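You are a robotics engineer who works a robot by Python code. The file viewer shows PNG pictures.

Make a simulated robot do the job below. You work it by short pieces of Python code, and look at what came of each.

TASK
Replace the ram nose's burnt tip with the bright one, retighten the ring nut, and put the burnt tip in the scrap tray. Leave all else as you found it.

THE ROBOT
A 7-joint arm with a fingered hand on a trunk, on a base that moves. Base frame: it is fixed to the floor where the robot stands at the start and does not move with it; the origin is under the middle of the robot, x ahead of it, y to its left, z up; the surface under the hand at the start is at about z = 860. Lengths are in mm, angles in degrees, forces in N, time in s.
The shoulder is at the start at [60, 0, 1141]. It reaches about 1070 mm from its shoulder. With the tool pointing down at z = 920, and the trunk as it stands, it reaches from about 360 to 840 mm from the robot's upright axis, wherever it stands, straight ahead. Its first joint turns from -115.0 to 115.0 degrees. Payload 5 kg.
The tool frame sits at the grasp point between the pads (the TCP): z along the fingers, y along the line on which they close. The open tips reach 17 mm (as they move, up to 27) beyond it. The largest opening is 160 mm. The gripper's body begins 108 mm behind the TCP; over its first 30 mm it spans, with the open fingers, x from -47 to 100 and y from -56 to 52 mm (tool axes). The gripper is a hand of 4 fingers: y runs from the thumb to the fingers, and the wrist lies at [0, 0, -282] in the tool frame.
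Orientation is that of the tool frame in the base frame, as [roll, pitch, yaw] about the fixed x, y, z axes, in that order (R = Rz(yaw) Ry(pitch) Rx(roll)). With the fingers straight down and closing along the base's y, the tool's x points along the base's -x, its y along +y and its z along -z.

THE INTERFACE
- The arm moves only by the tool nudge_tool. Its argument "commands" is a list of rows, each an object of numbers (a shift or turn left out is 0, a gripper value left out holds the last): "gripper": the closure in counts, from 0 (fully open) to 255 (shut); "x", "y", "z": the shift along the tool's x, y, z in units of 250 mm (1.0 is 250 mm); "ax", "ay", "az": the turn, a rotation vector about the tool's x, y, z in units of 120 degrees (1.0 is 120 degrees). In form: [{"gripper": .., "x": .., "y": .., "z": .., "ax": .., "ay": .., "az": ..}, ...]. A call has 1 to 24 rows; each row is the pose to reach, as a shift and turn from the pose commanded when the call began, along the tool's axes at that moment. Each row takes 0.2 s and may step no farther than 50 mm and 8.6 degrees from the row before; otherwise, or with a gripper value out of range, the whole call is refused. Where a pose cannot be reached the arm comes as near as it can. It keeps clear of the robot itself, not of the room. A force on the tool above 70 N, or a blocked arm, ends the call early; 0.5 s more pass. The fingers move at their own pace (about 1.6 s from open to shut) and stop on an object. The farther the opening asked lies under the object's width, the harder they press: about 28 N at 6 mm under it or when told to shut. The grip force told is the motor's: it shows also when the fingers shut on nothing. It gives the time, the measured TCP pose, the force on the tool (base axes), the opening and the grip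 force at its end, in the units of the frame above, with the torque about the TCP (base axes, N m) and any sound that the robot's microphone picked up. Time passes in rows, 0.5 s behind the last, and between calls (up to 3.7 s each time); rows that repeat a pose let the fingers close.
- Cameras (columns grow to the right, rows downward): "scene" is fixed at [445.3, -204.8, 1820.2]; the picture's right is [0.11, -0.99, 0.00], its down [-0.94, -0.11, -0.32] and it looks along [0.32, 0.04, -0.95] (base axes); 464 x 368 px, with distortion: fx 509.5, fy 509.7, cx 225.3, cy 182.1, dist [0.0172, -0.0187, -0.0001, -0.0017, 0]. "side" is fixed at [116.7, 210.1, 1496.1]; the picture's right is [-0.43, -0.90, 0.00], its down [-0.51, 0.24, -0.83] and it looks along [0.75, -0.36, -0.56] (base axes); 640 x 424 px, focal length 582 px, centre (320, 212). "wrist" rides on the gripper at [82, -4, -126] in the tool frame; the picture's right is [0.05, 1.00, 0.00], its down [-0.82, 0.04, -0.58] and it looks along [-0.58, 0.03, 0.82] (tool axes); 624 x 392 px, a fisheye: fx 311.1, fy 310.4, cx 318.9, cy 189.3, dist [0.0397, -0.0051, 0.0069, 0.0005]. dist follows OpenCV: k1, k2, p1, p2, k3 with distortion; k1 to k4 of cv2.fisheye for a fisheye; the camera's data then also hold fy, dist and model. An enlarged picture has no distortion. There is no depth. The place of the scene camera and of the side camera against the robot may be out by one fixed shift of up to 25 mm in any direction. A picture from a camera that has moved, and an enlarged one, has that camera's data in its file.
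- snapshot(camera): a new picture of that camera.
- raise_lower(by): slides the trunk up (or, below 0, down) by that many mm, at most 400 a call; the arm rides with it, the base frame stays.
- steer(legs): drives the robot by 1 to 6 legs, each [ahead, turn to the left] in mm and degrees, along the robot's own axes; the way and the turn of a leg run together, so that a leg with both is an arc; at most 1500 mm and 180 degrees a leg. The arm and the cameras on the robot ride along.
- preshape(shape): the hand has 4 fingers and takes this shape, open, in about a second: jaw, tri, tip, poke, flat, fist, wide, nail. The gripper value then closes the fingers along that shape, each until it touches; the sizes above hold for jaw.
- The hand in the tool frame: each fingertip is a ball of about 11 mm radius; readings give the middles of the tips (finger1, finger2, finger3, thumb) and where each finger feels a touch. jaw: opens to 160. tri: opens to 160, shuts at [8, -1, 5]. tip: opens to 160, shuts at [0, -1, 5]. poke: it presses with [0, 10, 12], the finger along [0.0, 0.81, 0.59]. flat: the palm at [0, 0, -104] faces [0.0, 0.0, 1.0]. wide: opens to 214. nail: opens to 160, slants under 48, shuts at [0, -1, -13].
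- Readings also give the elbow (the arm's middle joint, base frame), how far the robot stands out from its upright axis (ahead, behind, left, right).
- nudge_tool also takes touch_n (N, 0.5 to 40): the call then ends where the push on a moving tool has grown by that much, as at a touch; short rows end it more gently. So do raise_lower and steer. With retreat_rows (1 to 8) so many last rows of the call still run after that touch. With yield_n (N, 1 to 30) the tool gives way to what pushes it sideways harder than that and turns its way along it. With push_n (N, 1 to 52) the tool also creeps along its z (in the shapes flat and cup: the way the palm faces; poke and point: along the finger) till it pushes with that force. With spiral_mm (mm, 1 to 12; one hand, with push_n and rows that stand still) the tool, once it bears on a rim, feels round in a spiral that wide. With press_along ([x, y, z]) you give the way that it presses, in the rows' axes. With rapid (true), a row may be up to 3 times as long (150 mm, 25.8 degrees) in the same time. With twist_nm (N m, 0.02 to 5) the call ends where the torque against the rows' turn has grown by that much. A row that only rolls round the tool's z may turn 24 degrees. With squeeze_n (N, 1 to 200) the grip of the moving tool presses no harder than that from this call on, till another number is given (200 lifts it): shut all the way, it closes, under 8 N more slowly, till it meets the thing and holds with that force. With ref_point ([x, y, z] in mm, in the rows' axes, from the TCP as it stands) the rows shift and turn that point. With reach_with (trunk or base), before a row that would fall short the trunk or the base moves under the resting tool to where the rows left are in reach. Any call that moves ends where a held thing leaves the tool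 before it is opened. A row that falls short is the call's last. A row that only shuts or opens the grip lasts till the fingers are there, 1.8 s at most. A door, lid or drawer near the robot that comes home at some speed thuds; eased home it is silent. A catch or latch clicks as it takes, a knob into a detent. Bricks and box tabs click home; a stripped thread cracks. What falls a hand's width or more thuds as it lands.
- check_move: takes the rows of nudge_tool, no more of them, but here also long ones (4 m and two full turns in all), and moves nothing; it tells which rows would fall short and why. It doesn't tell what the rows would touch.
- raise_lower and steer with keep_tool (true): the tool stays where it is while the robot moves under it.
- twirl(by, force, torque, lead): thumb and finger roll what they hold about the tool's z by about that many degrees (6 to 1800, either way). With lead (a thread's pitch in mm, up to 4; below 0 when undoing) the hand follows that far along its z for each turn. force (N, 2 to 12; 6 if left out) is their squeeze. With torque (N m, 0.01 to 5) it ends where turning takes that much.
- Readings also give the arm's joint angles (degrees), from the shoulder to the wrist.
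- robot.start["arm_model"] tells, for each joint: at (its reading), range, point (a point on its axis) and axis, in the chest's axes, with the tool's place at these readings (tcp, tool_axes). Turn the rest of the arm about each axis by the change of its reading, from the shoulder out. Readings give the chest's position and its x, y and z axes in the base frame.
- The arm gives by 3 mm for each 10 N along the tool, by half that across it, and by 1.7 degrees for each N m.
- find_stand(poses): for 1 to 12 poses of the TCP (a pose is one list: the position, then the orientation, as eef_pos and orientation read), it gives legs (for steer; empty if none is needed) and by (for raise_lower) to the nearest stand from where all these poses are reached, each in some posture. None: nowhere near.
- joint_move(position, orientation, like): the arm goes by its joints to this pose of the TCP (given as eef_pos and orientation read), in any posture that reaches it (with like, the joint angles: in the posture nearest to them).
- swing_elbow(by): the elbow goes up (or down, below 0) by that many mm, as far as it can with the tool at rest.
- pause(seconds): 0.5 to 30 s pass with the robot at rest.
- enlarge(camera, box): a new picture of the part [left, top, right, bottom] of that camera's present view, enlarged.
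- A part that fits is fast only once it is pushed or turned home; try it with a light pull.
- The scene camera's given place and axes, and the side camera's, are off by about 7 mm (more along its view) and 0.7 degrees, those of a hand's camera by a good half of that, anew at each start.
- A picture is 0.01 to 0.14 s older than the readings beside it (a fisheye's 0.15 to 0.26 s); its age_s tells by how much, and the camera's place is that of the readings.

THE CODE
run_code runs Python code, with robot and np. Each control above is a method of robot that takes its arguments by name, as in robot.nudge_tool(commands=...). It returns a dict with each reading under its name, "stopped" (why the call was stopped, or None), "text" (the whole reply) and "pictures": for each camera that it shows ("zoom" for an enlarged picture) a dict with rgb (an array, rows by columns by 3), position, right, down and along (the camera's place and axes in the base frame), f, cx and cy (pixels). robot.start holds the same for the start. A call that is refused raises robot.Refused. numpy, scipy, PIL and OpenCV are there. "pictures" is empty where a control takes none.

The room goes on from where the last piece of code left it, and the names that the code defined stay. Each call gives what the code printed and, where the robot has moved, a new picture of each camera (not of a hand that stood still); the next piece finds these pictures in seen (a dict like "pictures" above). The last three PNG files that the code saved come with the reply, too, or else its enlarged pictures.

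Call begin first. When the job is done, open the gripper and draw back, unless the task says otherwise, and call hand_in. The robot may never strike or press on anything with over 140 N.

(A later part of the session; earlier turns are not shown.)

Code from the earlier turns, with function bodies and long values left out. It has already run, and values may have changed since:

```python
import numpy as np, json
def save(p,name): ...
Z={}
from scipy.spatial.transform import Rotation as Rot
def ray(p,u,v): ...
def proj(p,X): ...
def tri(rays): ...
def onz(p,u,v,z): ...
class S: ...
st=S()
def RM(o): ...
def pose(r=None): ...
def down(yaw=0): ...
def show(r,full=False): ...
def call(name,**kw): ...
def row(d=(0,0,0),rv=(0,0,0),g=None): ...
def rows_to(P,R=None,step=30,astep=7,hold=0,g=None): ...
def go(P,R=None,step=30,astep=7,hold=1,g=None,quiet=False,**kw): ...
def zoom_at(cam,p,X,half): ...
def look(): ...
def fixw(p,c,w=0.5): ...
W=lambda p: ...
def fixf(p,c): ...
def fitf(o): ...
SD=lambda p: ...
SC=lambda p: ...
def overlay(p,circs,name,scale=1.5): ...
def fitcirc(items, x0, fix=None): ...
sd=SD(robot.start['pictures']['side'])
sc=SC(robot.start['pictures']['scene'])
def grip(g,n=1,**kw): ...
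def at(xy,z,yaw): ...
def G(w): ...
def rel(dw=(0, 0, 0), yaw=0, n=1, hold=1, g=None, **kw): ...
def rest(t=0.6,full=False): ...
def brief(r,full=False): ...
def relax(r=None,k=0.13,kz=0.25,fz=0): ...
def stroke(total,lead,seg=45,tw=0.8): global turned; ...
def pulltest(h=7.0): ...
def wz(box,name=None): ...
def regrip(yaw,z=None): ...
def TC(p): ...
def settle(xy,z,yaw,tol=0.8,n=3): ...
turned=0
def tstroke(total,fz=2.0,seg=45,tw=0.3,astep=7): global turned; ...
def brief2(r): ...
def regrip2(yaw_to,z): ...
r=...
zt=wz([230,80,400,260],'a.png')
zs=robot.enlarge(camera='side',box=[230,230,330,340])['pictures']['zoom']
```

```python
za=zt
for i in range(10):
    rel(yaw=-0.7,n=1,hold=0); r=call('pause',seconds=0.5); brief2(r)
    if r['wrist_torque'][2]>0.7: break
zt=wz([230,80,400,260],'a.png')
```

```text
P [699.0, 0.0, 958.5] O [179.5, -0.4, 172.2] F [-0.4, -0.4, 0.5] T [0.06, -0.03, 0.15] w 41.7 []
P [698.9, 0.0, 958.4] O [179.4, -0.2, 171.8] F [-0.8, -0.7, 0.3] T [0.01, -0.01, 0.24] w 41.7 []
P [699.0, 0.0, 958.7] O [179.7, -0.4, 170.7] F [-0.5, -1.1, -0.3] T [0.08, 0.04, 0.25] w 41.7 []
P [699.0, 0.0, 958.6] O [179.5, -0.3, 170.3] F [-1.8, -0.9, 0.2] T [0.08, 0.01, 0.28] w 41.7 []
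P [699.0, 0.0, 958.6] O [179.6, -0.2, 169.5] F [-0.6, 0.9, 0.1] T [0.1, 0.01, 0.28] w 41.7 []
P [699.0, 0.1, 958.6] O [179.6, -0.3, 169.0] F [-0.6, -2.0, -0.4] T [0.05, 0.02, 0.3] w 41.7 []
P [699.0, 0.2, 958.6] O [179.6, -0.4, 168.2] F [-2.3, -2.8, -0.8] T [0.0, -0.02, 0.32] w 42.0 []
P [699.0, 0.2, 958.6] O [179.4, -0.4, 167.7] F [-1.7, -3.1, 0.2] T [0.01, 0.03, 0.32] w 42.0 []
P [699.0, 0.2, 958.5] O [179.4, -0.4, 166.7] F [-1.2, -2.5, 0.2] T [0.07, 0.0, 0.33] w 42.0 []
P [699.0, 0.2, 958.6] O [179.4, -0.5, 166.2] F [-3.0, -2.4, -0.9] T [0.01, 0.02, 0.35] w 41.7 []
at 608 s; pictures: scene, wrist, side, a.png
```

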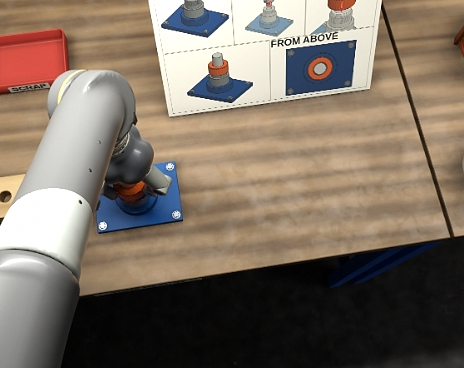

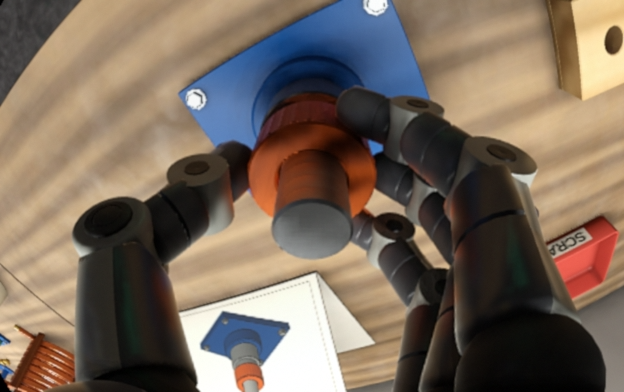

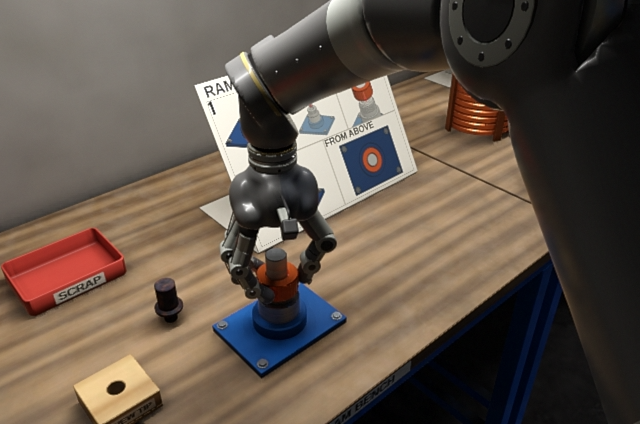

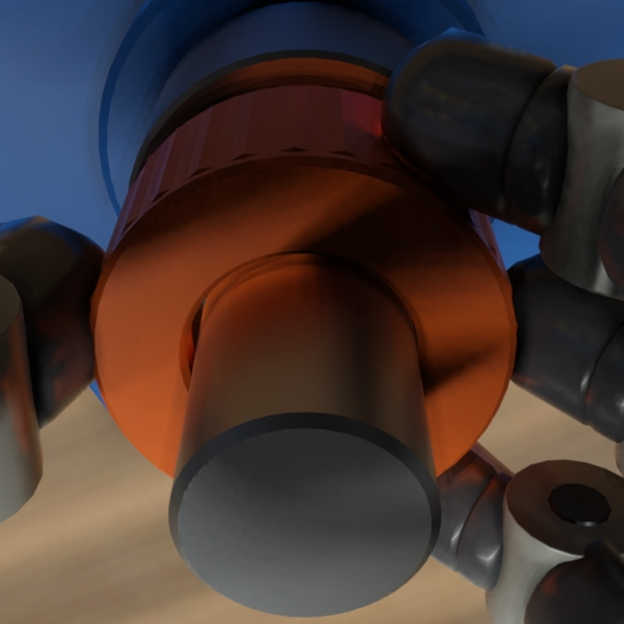

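```python
prev=0.35
for i in range(14):
    F=np.array(st.r['mean force'])
    r0=rel((F[0]*0.08,F[1]*0.08,0),yaw=-2.0,n=2,hold=0); r=call('pause',seconds=0.5); brief2(r)
    t=r['wrist_torque'][2]
    if any(w in r0['text']+r['text'] for w in('crack','click','sound')): print(r0['text']); break
    if t>0.8 or t<prev-0.1: break
    prev=max(prev,t)
zt=wz([230,80,400,260],'a.png')
```

```text
P [699.0, 0.2, 958.6] O [179.7, -0.5, 164.3] F [-2.9, -1.6, -0.2] T [0.07, -0.02, 0.38] w 41.7 []
P [698.9, 0.1, 958.6] O [179.8, -0.4, 162.1] F [-1.5, 2.2, -0.9] T [0.14, -0.01, 0.42] w 41.6 []
P [698.8, 0.1, 958.6] O [179.5, -0.5, 160.3] F [3.4, 0.5, 0.4] T [0.02, 0.0, 0.44] w 41.6 []
P [698.8, 0.2, 958.7] O [179.6, -0.4, 158.2] F [-0.4, -0.8, -2.4] T [0.05, -0.04, 0.48] w 41.6 []
P [698.7, 0.2, 958.7] O [179.6, -0.4, 156.2] F [1.6, -0.8, 0.6] T [0.03, -0.03, 0.45] w 41.6 []
P [698.7, 0.2, 958.7] O [179.7, -0.4, 154.3] F [2.1, -0.9, 0.3] T [0.1, 0.02, 0.5] w 41.7 []
P [698.7, 0.2, 958.7] O [179.7, -0.3, 152.5] F [1.4, 0.9, 0.5] T [0.07, -0.02, 0.55] w 41.7 []
P [698.8, 0.3, 958.5] O [179.7, -0.4, 150.3] F [-0.1, -1.3, 0.2] T [0.06, -0.01, 0.59] w 42.1 []
P [698.8, 0.3, 958.5] O [179.6, -0.6, 148.8] F [-0.4, -0.3, -0.1] T [0.06, 0.0, 0.61] w 42.1 []
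P [698.7, 0.4, 958.5] O [179.7, -0.5, 146.8] F [-1.7, 0.6, -0.1] T [0.05, 0.03, 0.61] w 42.1 []
P [698.7, 0.4, 958.6] O [179.8, -0.5, 144.7] F [-1.5, -0.6, 0.1] T [0.09, 0.0, 0.64] w 42.1 []
P [698.6, 0.5, 958.7] O [179.7, -0.4, 142.7] F [-1.4, -0.3, 0.1] T [0.13, -0.02, 0.66] w 41.5 []
P [698.6, 0.4, 958.7] O [179.8, -0.4, 140.8] F [-0.9, 2.1, 0.8] T [0.1, 0.02, 0.71] w 41.5 []
P [699.0, -0.1, 959.5] O [179.7, -0.4, 139.0] F [-1.0, -0.3, 0.1] T [0.06, 0.02, 0.71] w 41.6 []
at 625 s; pictures: scene, wrist, side, a.png
```

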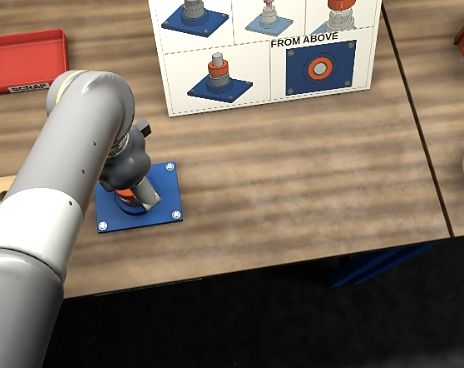

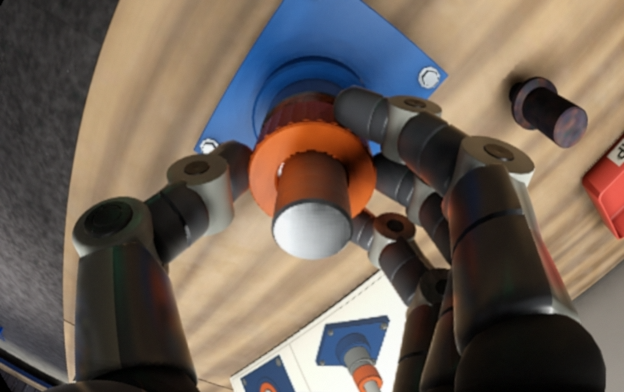

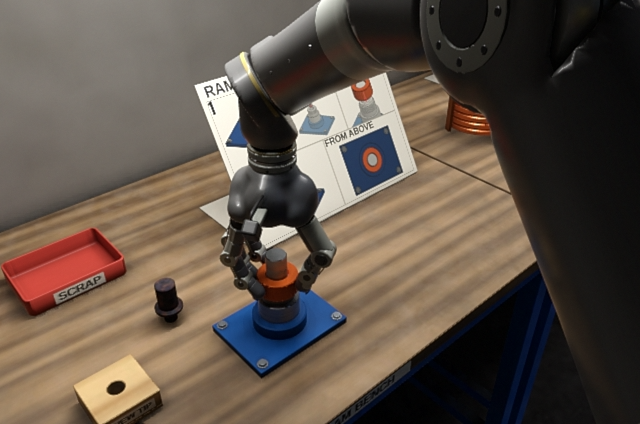

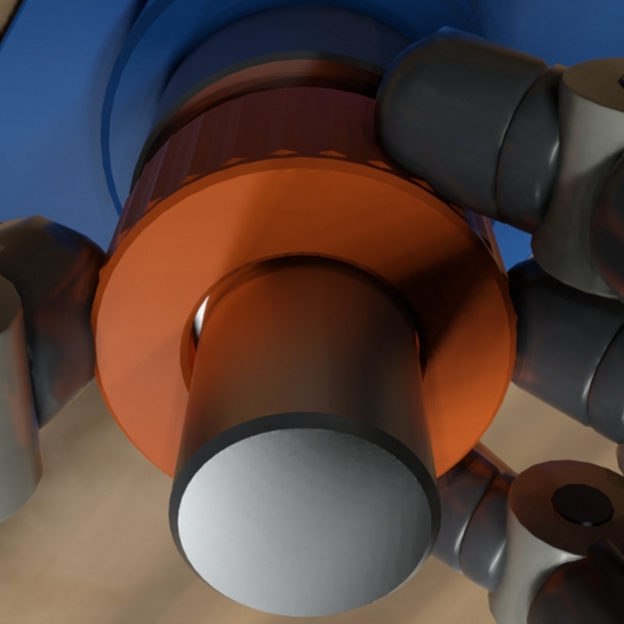

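```python
r=grip(G(64),2); brief2(r); r=grip(G(80),2); rest()
zt=wz([230,80,400,260],'a.png')
brief(rel((0,0,100),n=8,hold=1))
go([720,140,1060],down(0),step=25,hold=1)
call('preshape',shape='tip'); grip(G(55),2)
p=look()
zs=robot.enlarge(camera='side',box=[200,230,360,390])['pictures']['zoom']; save(zs,'b.png')
ztr=zoom_at('wrist',p,[960,272,875],75); save(ztr,'c.png')
```

```text
P [699.4, 0.5, 958.9] O [179.7, -0.4, 137.6] F [-0.7, -0.1, -0.3] T [0.0, -0.02, -0.02] w 64.5 []
t 627.9 P [699.4, 0.5, 959.0] O [179.7, -0.4, 137.6] F [-0.01, 0.1, 0.35] T [0.01, 0.0, -0.01] w 78.9 gf 0.0 J7 -63.6   []
t 629.9 P [697.7, -1.3, 1059.2] O [179.7, -0.4, 137.6] F [0.3, 0.6, -0.4] T [0.0, 0.03, -0.01] w 78.9 gf 0.1 J7 -69.3   []
{'clock': 632.0, 'stopped': None, 'eef_pos': [724.9, 138.8, 1059.2], 'orientation': [-179.7, -0.1, 179.9], 'contact_force': [0.1, 0.3, -0.5], 'wrist_torque': [-0.02, -0.04, 0.03], 'grip_width': 79.0, 'grip_force': 0.1} J [-3.6, 42.9, 15.4, 62.4, -38.0, 90.9, -99.0]
at 636 s; pictures: scene, wrist, side, a.png, b.png, c.png
```

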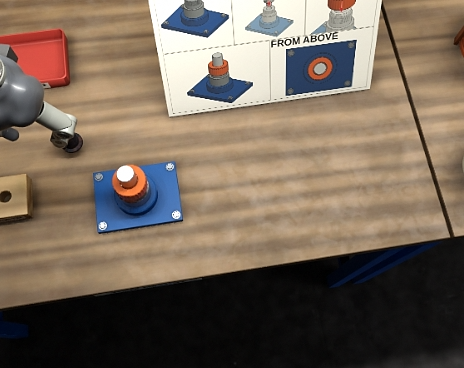

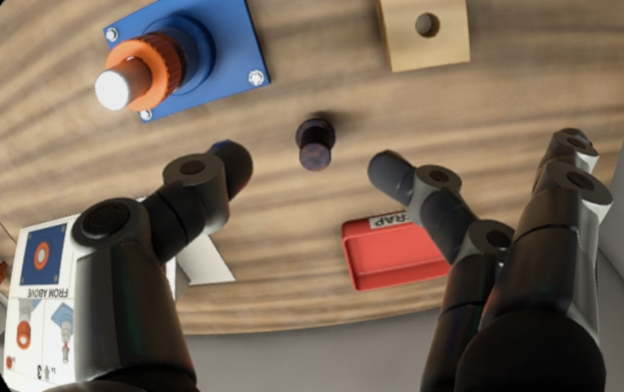

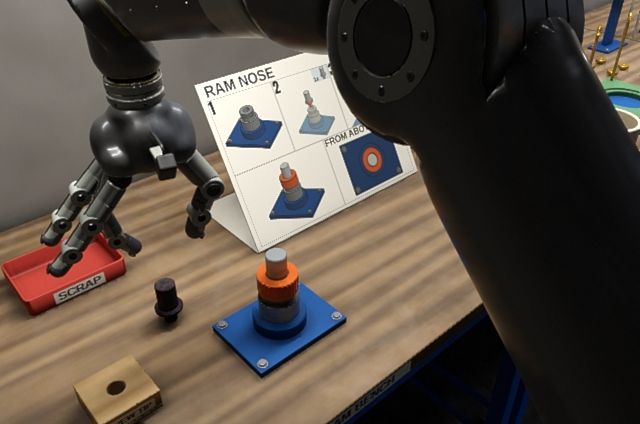

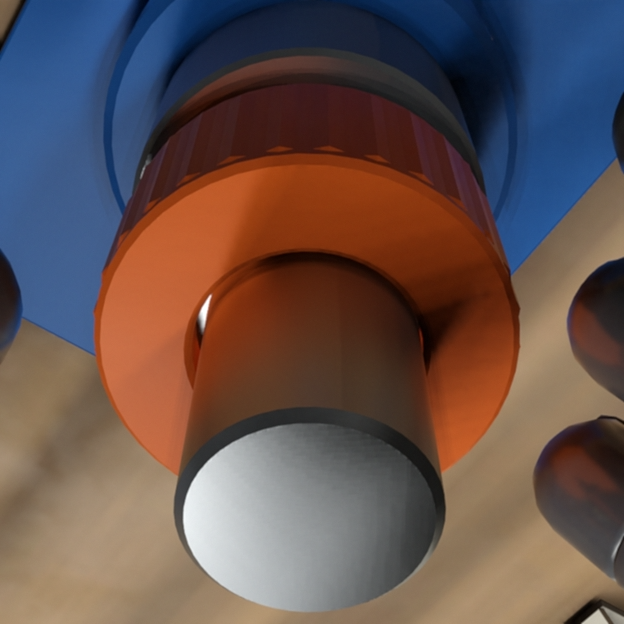

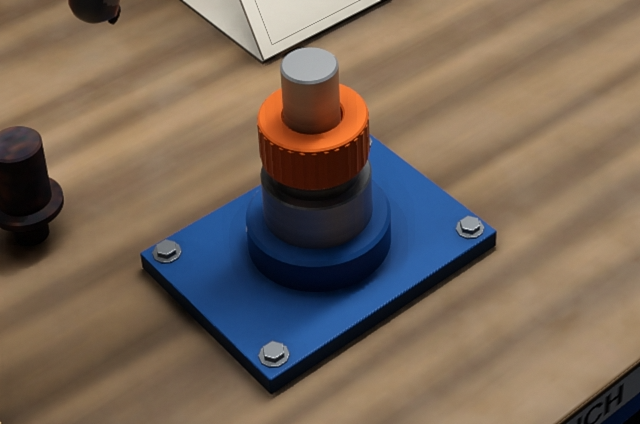

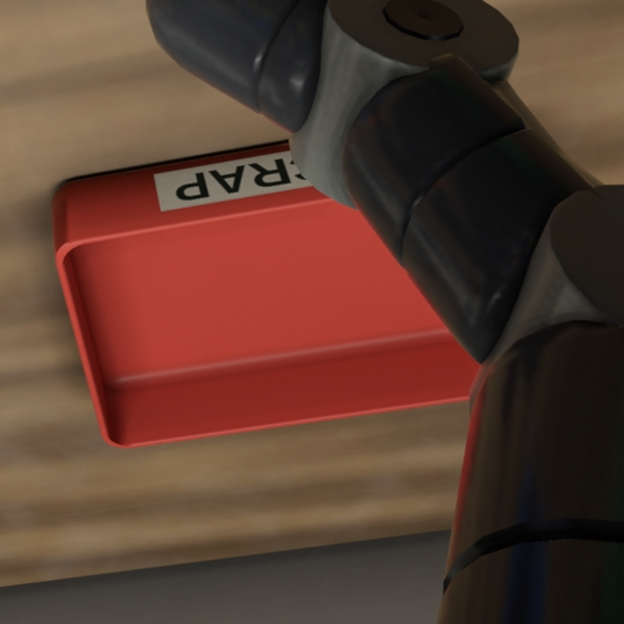

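```python
zst=SD(Z['tray_side']) if 'tray_side' in Z else None
print(tri([ray(W(ztr),58,250),ray(sd,125,259),ray(sc,69,77)]),tri([ray(W(ztr),110,445),ray(sd,96,229),ray(sc,64,29)]))
print(onz(W(ztr),60,182,860))
for uv in[(2,266),(96,229),(125,259),(29,306)]: print('tray',onz(sd,*uv,890))
print('old tip',onz(W(p),315,157,932),onz(sc,65,133,932))
def tilt(pitch,yaw=15.6):
    return Rot.from_euler('z',yaw,degrees=True).as_matrix()@Rot.from_euler('y',-pitch,degrees=True).as_matrix()@down(0)
def chk(P,R):
    p0,R0=pose(); d=R0.T@(np.array(P,float)-p0); rv=Rot.from_matrix(R0.T@R).as_rotvec(degrees=True)
    return robot.check_move(commands=[row(d,rv)])['text']
for P,pt in[((945,262,915),35),((935,260,910),45),((940,262,905),55),((950,266,905),55),((940,262,900),65)]:
    print(P,pt,chk(P,tilt(pt)))
```

```text
(array([931.22, 181.69, 887.14]), [4.3, 1.7, 2.5]) (array([1037.71,  213.38,  890.8 ]), [4.7, 4.6, 0.5])
[926.2  186.37 860.  ]
tray [992.83 363.39 890.  ]
tray [1031.46  211.36  890.  ]
tray [925.11 180.92 890.  ]
tray [874.99 330.14 890.  ]
old tip [787.11 142.07 932.  ] [788.13 142.69 932.  ]
(945, 262, 915) 35 every row is in reach
fingertips at the last pose, as now bent (base frame): [[878.0, 374.0, 909.0], [935.0, 302.0, 910.0], [923.0, 389.0, 945.0], [954.0, 226.0, 912.0]]
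(935, 260, 910) 45 every row is in reach
fingertips at the last pose, as now bent (base frame): [[869.0, 372.0, 899.0], [925.0, 300.0, 906.0], [908.0, 385.0, 942.0], [945.0, 224.0, 907.0]]
(940, 262, 905) 55 every row is in reach
fingertips at the last pose, as now bent (base frame): [[877.0, 375.0, 888.0], [931.0, 302.0, 902.0], [908.0, 386.0, 939.0], [951.0, 227.0, 903.0]]
(950, 266, 905) 55 every row is in reach
fingertips at the last pose, as now bent (base frame): [[887.0, 379.0, 888.0], [941.0, 306.0, 902.0], [918.0, 390.0, 939.0], [960.0, 231.0, 903.0]]
(940, 262, 900) 65 every row is in reach
fingertips at the last pose, as now bent (base frame): [[880.0, 376.0, 879.0], [932.0, 302.0, 898.0], [902.0, 384.0, 934.0], [951.0, 227.0, 898.0]]
at 636 s; pictures: scene, wrist, side
```

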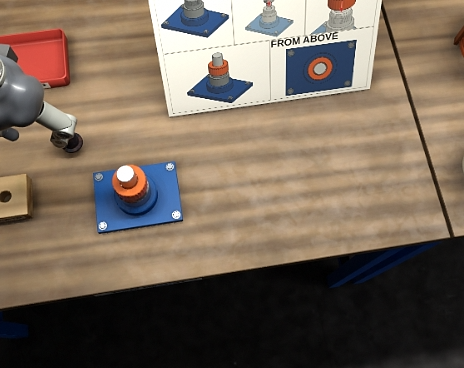

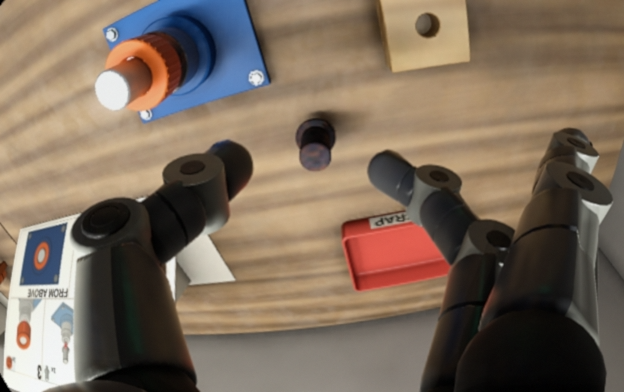

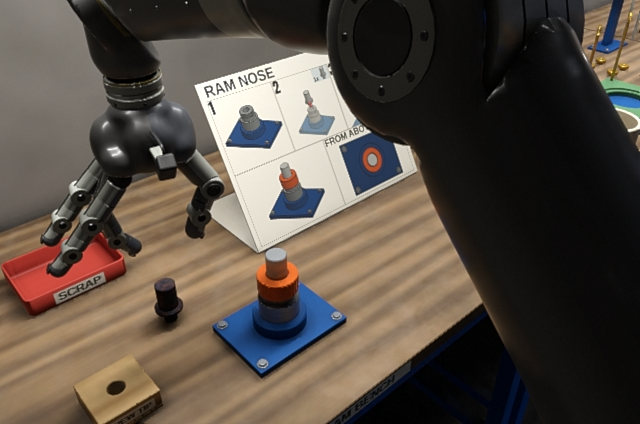

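```python
PIN=np.array([0,-0.3,0])
OXY=np.array([787.8,142.8])
go(*at(OXY,965,0),step=20,hold=2)
settle(OXY,965,0)
go(*at(OXY,922,0),step=8,hold=2,touch_n=3)
settle(OXY,922,0)
rest()
zt=wz([230,80,400,260],'a.png')
```

```text
{'clock': 638.3, 'stopped': None, 'eef_pos': [785.9, 145.0, 964.1], 'orientation': [179.7, 0.1, 179.8], 'contact_force': [0.3, -0.3, 0.8], 'wrist_torque': [0.0, 0.02, 0.01], 'grip_width': 55.3, 'grip_force': 0.0} J [-5.4, 58.5, 14.3, 47.5, -38.6, 89.3, -99.9]
t 641.8 P [786.7, 142.8, 965.2] O [-179.9, 0.0, 180.0] F [0.2, -0.3, -0.6] T [-0.01, 0.01, 0.02] w 55.3 gf 0.1 J7 -100.5   []
{'clock': 644.1, 'stopped': None, 'eef_pos': [789.2, 141.8, 922.2], 'orientation': [-179.9, 0.0, 180.0], 'contact_force': [-0.2, 0.2, -0.1], 'wrist_torque': [0.02, -0.01, -0.01], 'grip_width': 55.3, 'grip_force': 0.0} J [-5.3, 61.6, 14.2, 47.7, -37.9, 85.3, -98.3]
t 647.2 P [786.5, 142.9, 921.3] O [-179.8, 0.1, 179.9] F [0.8, -0.3, 0.7] T [0.0, 0.02, -0.01] w 55.3 gf 0.0 J7 -97.6   []
t 647.8 P [786.4, 143.0, 921.5] O [-179.8, 0.1, 179.9] F [0.06, 0.05, 0.05] T [-0.02, -0.01, -0.02] w 55.3 gf 0.0 J7 -97.6   []
at 648 s; pictures: scene, wrist, side, a.png
```

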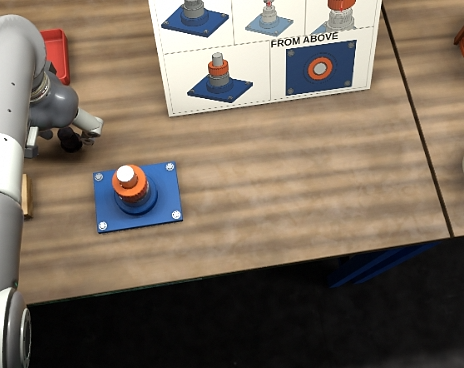

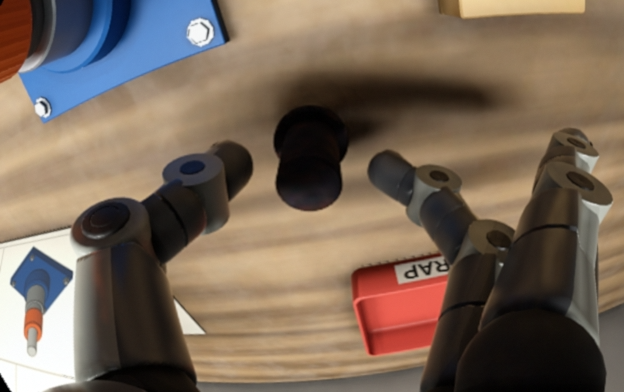

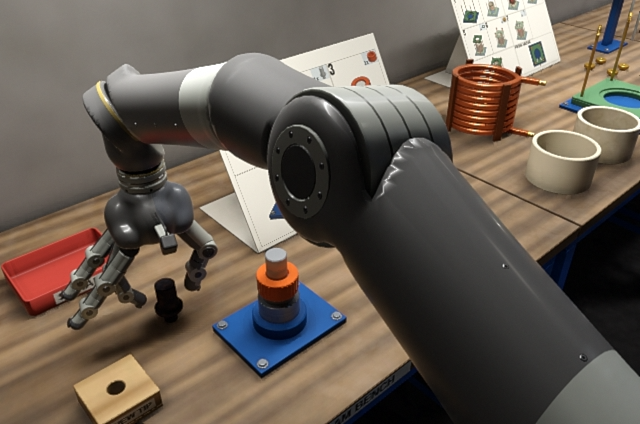

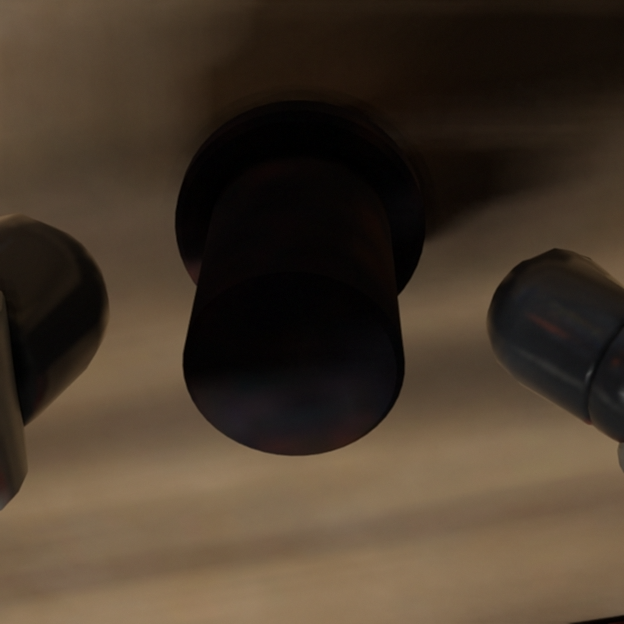

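```python
brief(rel((0.9,0,0),hold=2))
grip(G(36),2); grip(255,2); rest(1.2)
brief(rel((0,0,70),n=10,hold=1)); rest()
er=np.array([np.cos(np.radians(15.6)),np.sin(np.radians(15.6)),0]); el=np.array([-er[1],er[0],0])
TP=np.array([958,271,0.])-4*er+12*el
go([820,220,1010],tilt(25),step=15,astep=4,hold=1)
go(TP+[0,0,975],tilt(45),step=15,astep=4,hold=2)
r=rest(full=True)
zt=wz([200,50,430,280],'a.png')
zs=robot.enlarge(camera='side',box=[0,170,180,330])['pictures']['zoom']; save(zs,'b.png')
```

```text
t 648.5 P [786.7, 143.0, 922.9] O [-179.8, 0.1, 179.9] F [0.24, -0.29, -0.28] T [0.0, -0.04, 0.02] w 55.3 gf 0.0 J7 -97.7   []
t 653.6 P [787.2, 143.2, 922.6] O [-179.8, 0.1, 179.9] F [-0.18, 0.12, 0.13] T [0.0, -0.01, 0.02] w 25.4 gf 27.8 J7 -97.8   ['touch: [-, [0.1, 14.2, 5.9], -, [0.7, -14.6, 3.0]]']
t 656.6 P [787.7, 143.1, 991.3] O [-179.8, 0.0, 179.9] F [-0.3, -0.7, -4.0] T [-0.01, 0.0, -0.01] w 25.4 gf 28.1 J7 -102.6   ['touch: [-, [0.3, 13.8, 6.4], -, [1.2, -15.2, 3.0]]']
t 657.2 P [787.8, 143.1, 991.8] O [-179.8, 0.1, 179.9] F [-0.35, 0.27, -3.63] T [-0.01, -0.01, -0.03] w 25.4 gf 27.8 J7 -102.6   ['touch: [-, [0.5, 14.5, 5.6], -, [1.1, -14.6, 3.0]]']
{'clock': 659.4, 'stopped': None, 'eef_pos': [818.1, 219.1, 1010.4], 'orientation': [179.7, 25.0, -164.2], 'contact_force': [0.3, 0.6, -3.4], 'wrist_torque': [0.01, 0.04, -0.05], 'grip_width': 25.4, 'grip_force': 28.1} J [-4.4, 45.3, 20.1, 70.7, -33.6, 49.0, -90.3]
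{'clock': 662.2, 'stopped': None, 'eef_pos': [951.5, 281.5, 972.0], 'orientation': [-180.0, 44.7, -164.4], 'contact_force': [-0.2, -0.5, -3.8], 'wrist_torque': [0.0, 0.06, 0.02], 'grip_width': 25.4, 'grip_force': 27.8} J [-11.7, 62.3, 14.7, 51.3, -35.8, 27.8, -77.6]
clock: 662.8
eef_pos: [951.6, 281.5, 971.6]
orientation: [-180.0, 44.7, -164.4]
contact_force: [0.0, 0.1, -3.7]
mean force: [-0.02, 0.28, -3.29]
wrist_torque: [-0.01, 0.08, -0.02]
grip_width: 25.4
grip_force: 27.7
shape: tip
fingertips: [[30.1, 93.9, 6.2], [0.2, 22.1, 6.0], [-30.2, 94.8, 4.9], [0.7, -23.6, 3.0]]
touch: [-, [0.3, 14.1, 5.8], -, [1.0, -15.6, 2.9]]
joint angles: [-11.6, 62.3, 14.7, 51.4, -35.7, 27.7, -77.5]
elbow: [410.5, 85.3, 1284.1]
trunk travel left (down, up): [-750.0, 240.0]
robot x, y, heading: [2.9, 1.2, -0.2]
stands out: [983.0, 302.0, 395.0, 345.0]
chest position: [1.3, 0.8, 1141.5]
chest axes: [[1.0, 0.0, -0.0005], [0.0, 1.0, -0.0003], [0.0005, 0.0003, 1.0]]
at 663 s; pictures: scene, wrist, side, a.png, b.png
```

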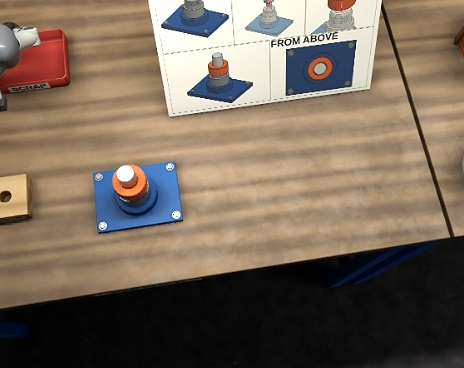

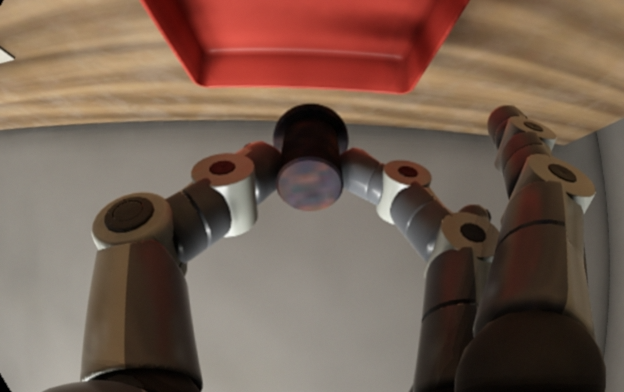

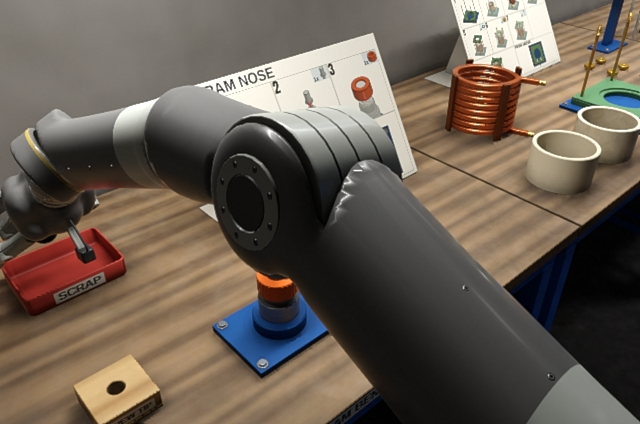

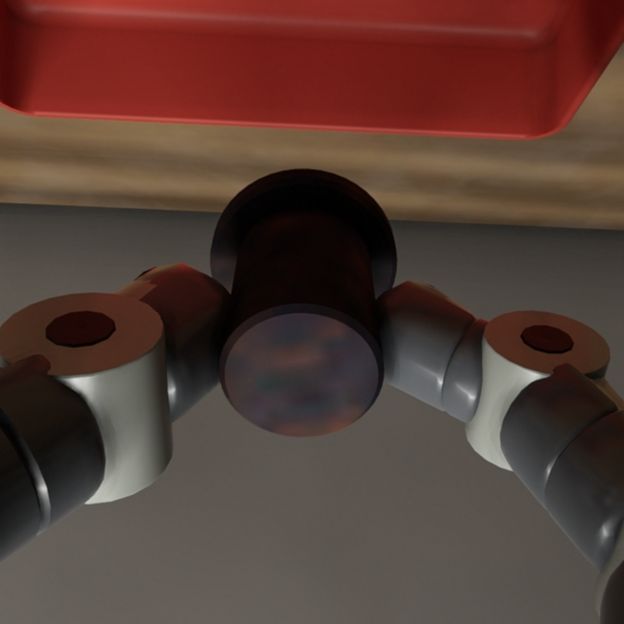

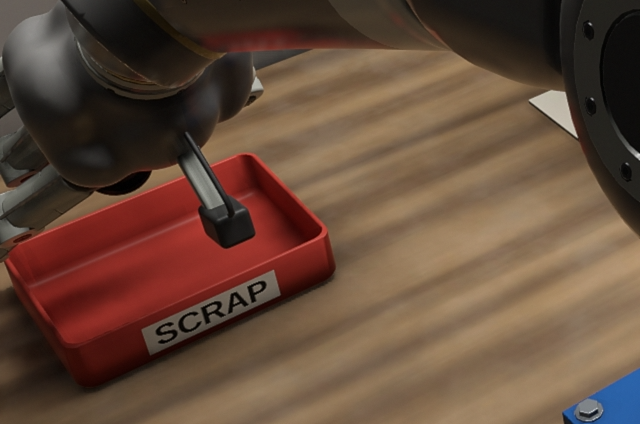

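```python
P=pose()[0]
for uv in[(20,111),(300,124),(545,135)]:
    X=onz(W(zt),*uv,888); print('far rim',X,(X-P)@er,(X-P)@el)
for uv in[(40,22),(300,30),(530,38)]:
    X=onz(W(zt),*uv,865); print('far floor',X,(X-P)@er,(X-P)@el)
r=rel(-5*er+4*el+[0,0,-42],n=10,hold=1,touch_n=3); brief2(r); rest()
if not r['stopped']:
    r=rel((0,0,-24),n=24,hold=0,touch_n=3); brief2(r); rest(full=True)
zt=wz([200,20,430,250],'a.png')
zs=robot.enlarge(camera='side',box=[0,190,160,330])['pictures']['zoom']; save(zs,'b.png')
```

```text
far rim [1042.36  215.44  888.  ] 69.6528676318407 -88.03510019639376
far rim [1018.99  296.48  888.  ] 68.93591883303243 -3.6960108004550065
far rim [998.02 368.39 888.  ] 68.07503995504082 71.20557224793482
far floor [1030.76  219.44  865.  ] 59.558674380040536 -81.05897457299008
far floor [1007.45  292.22  865.  ] 56.67879241583917 -4.695900930024842
far floor [987.28 356.6  865.  ] 54.56330835392345 62.73283014991821
P [947.0, 284.0, 930.2] O [-180.0, 44.7, -164.4] F [0.2, -0.4, -3.6] T [-0.02, 0.03, -0.02] w 25.4 []
t 665.9 P [947.2, 283.9, 930.3] O [-180.0, 44.7, -164.4] F [0.01, -0.15, -2.95] T [-0.03, 0.06, 0.03] w 25.4 gf 28.3 J7 -73.3   ['touch: [-, [-0.5, 14.0, 5.7], -, [1.4, -15.1, 2.8]]']
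P [945.4, 285.6, 912.9] O [-180.0, 44.9, -164.4] F [-0.6, -0.5, -1.2] T [0.01, 0.01, 0.0] w 25.4 ["stopped in row 22: the force on the tool changed by as much as was asked; the commanded pose now lies on the row's line, as far along as the tool got"]
clock: 671.5
eef_pos: [945.4, 285.5, 912.9]
orientation: [-180.0, 44.9, -164.4]
contact_force: [-0.9, -0.1, -0.2]
mean force: [-0.39, -0.28, -1.82]
wrist_torque: [0.01, -0.03, -0.02]
grip_width: 25.4
grip_force: 27.8
shape: tip
fingertips: [[30.1, 93.9, 6.2], [0.2, 22.1, 6.0], [-30.2, 94.8, 4.9], [0.7, -23.6, 3.0]]
touch: [-, [0.5, 14.7, 5.1], -, [1.1, -15.4, 3.5]]
joint angles: [-13.2, 65.8, 11.4, 53.4, -35.7, 20.8, -71.7]
elbow: [416.9, 90.5, 1263.9]
trunk travel left (down, up): [-750.0, 240.0]
robot x, y, heading: [2.9, 1.2, -0.2]
stands out: [977.0, 302.0, 398.0, 345.0]
chest position: [1.0, 0.7, 1141.5]
chest axes: [[1.0, 0.0, -0.0002], [0.0, 1.0, -0.0002], [0.0002, 0.0002, 1.0]]
at 671 s; pictures: scene, wrist, side, a.png, b.png
```

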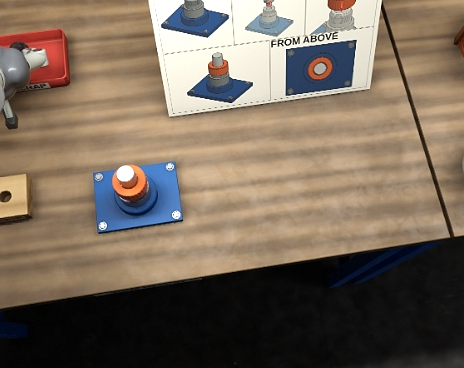

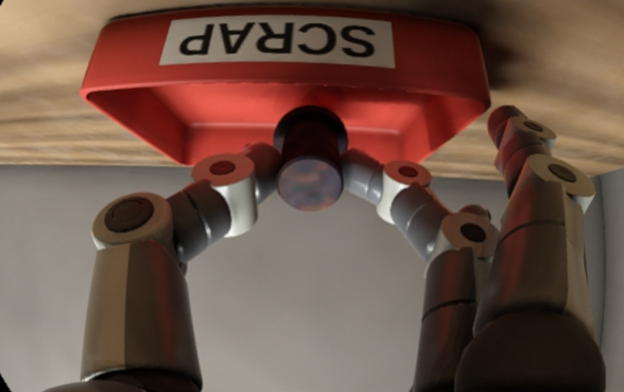

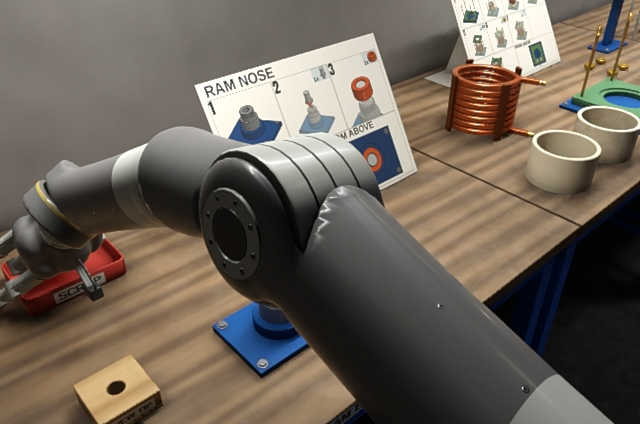

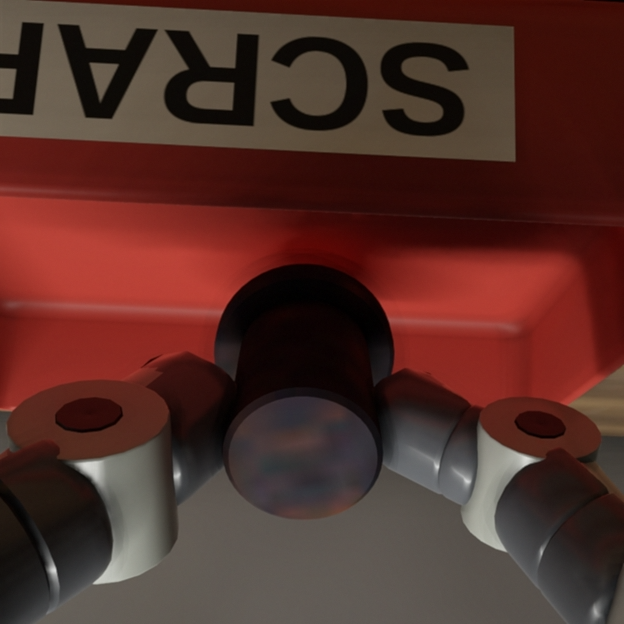

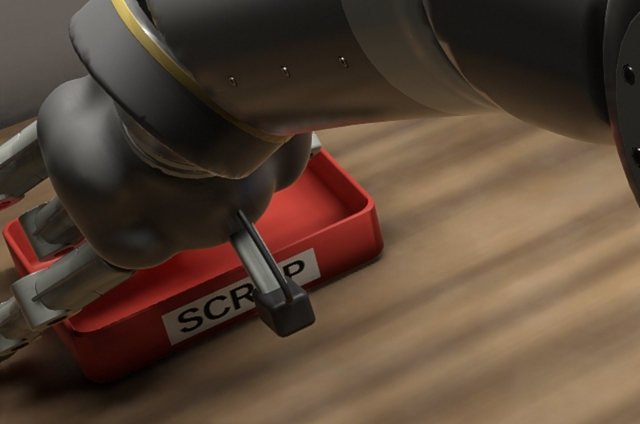

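```python
r=grip(G(36),2); brief2(r); r=grip(G(52),2); brief2(r); r=rest(1.5)
r=rel((0,0,70),n=10,hold=1,touch_n=6); brief2(r)
go([800,230,1040],tilt(20),step=20,astep=5,hold=1)
p=look(); z=zoom_at('wrist',p,[958,271,875],75); save(z,'a.png')
```

```text
P [945.4, 285.7, 912.7] O [-180.0, 44.9, -164.4] F [-0.3, 0.0, -0.1] T [-0.02, 0.0, 0.02] w 36.9 []
P [945.5, 285.7, 912.7] O [-180.0, 44.9, -164.4] F [-0.2, -0.2, -0.4] T [0.01, -0.01, 0.0] w 52.5 []
t 675.5 P [945.5, 285.7, 912.7] O [-180.0, 44.9, -164.4] F [-0.05, -0.03, 0.19] T [0.02, 0.01, 0.01] w 52.5 gf 0.0 J7 -71.8   []
P [945.0, 284.7, 981.9] O [-180.0, 44.9, -164.4] F [0.2, -0.5, 0.1] T [0.02, -0.01, 0.01] w 52.5 []
{'clock': 681.1, 'stopped': None, 'eef_pos': [802.3, 231.9, 1040.8], 'orientation': [-180.0, 20.0, -164.6], 'contact_force': [0.1, -0.4, 0.0], 'wrist_torque': [0.01, -0.01, 0.0], 'grip_width': 52.5, 'grip_force': 0.1} J [-6.9, 44.8, 19.2, 65.2, -34.8, 61.3, -94.7]
at 682 s; pictures: scene, wrist, side, a.png
```

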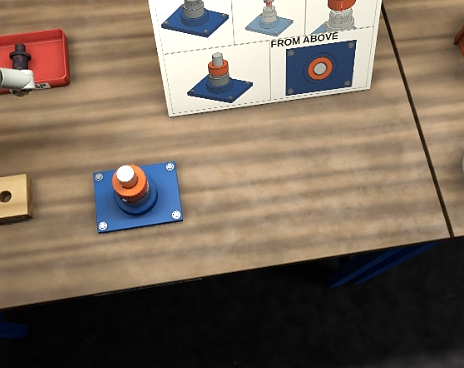

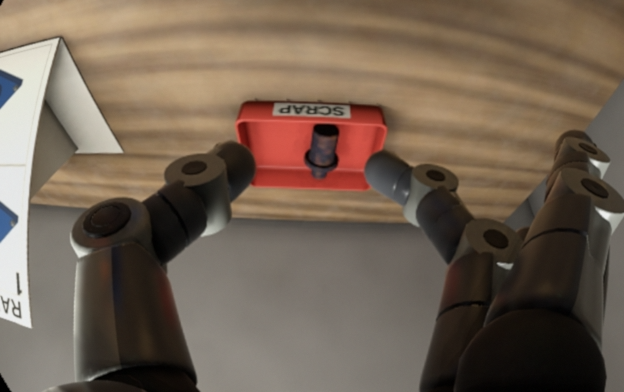

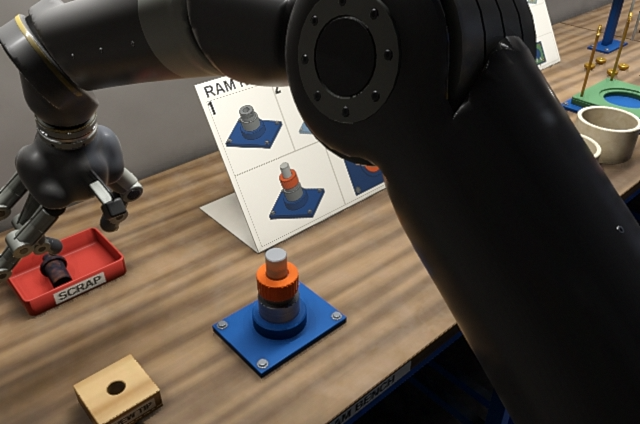

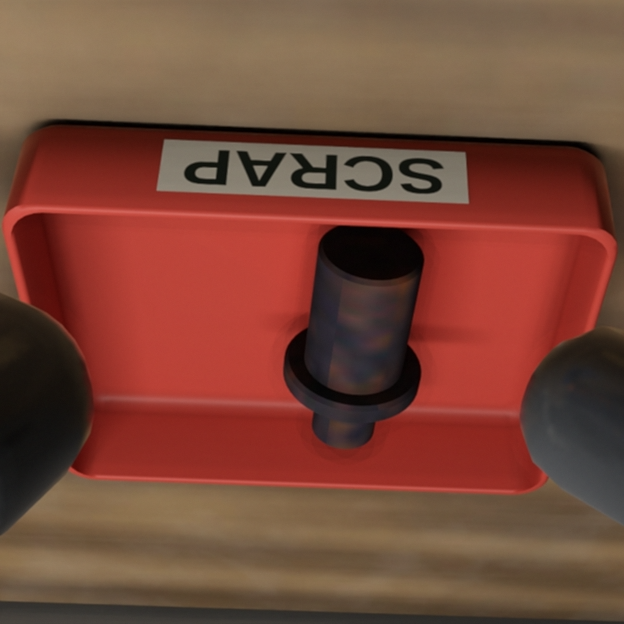

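```python
go([532,120,1171],down(0),step=25,astep=5,hold=1)
call('preshape',shape='jaw'); r=rest(3.0)
zs=robot.enlarge(camera='side',box=[0,200,360,424])['pictures']['zoom']; save(zs,'a.png')
zc=robot.enlarge(camera='scene',box=[85,150,195,240])['pictures']['zoom']; save(zc,'b.png')
```

```text
{'clock': 684.9, 'stopped': None, 'eef_pos': [530.7, 116.6, 1170.2], 'orientation': [179.8, 0.1, -180.0], 'contact_force': [-0.4, 0.8, 0.1], 'wrist_torque': [-0.01, -0.01, 0.04], 'grip_width': 52.5, 'grip_force': 0.0} J [3.1, 8.8, 18.8, 97.1, -28.8, 88.8, -99.8]
t 688.8 P [530.8, 116.8, 1170.3] O [179.8, 0.0, -180.0] F [0.12, 0.24, 0.11] T [-0.05, -0.02, 0.04] w 159.8 gf 0.1 J7 -99.8   []
at 689 s; pictures: scene, wrist, side, a.png, b.png
```

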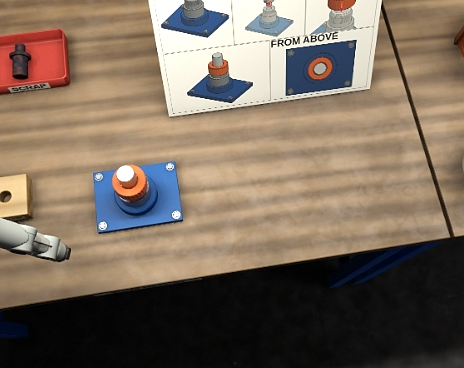

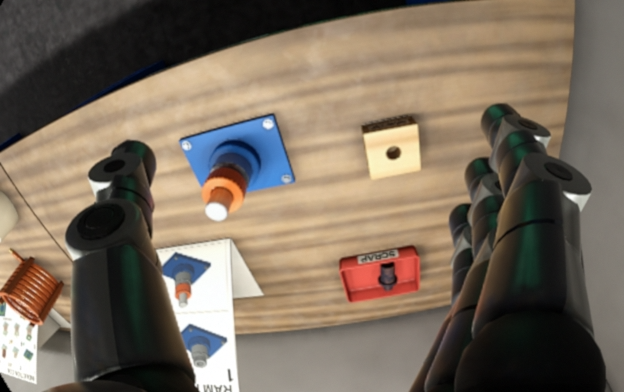

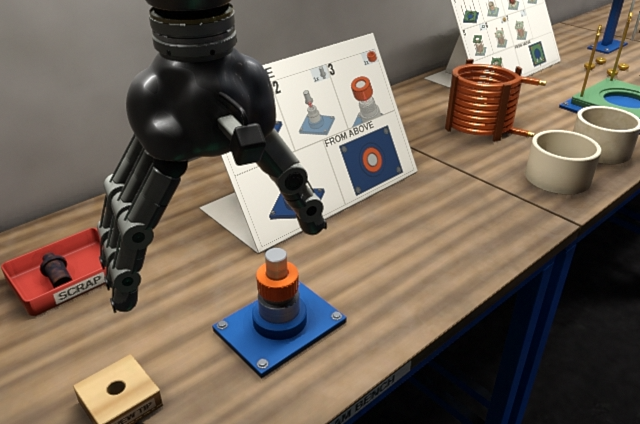

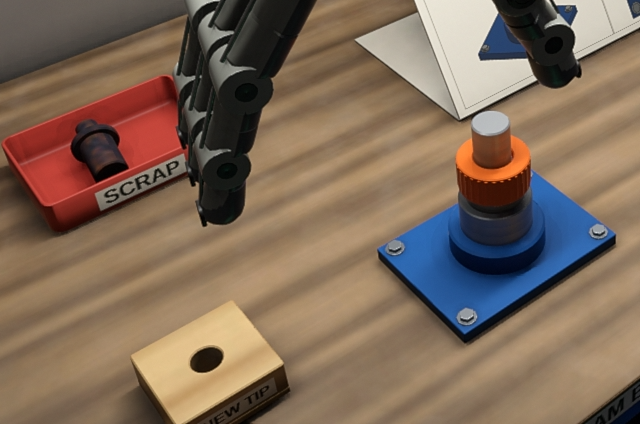

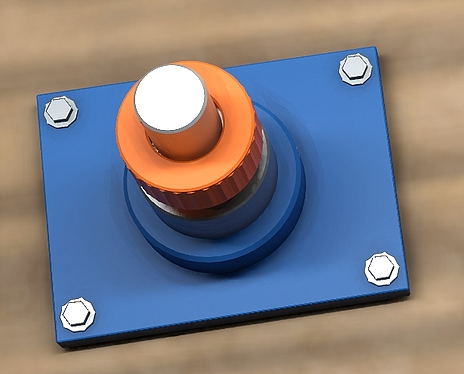

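Request:
hand_in()

```text
Handed in.
```

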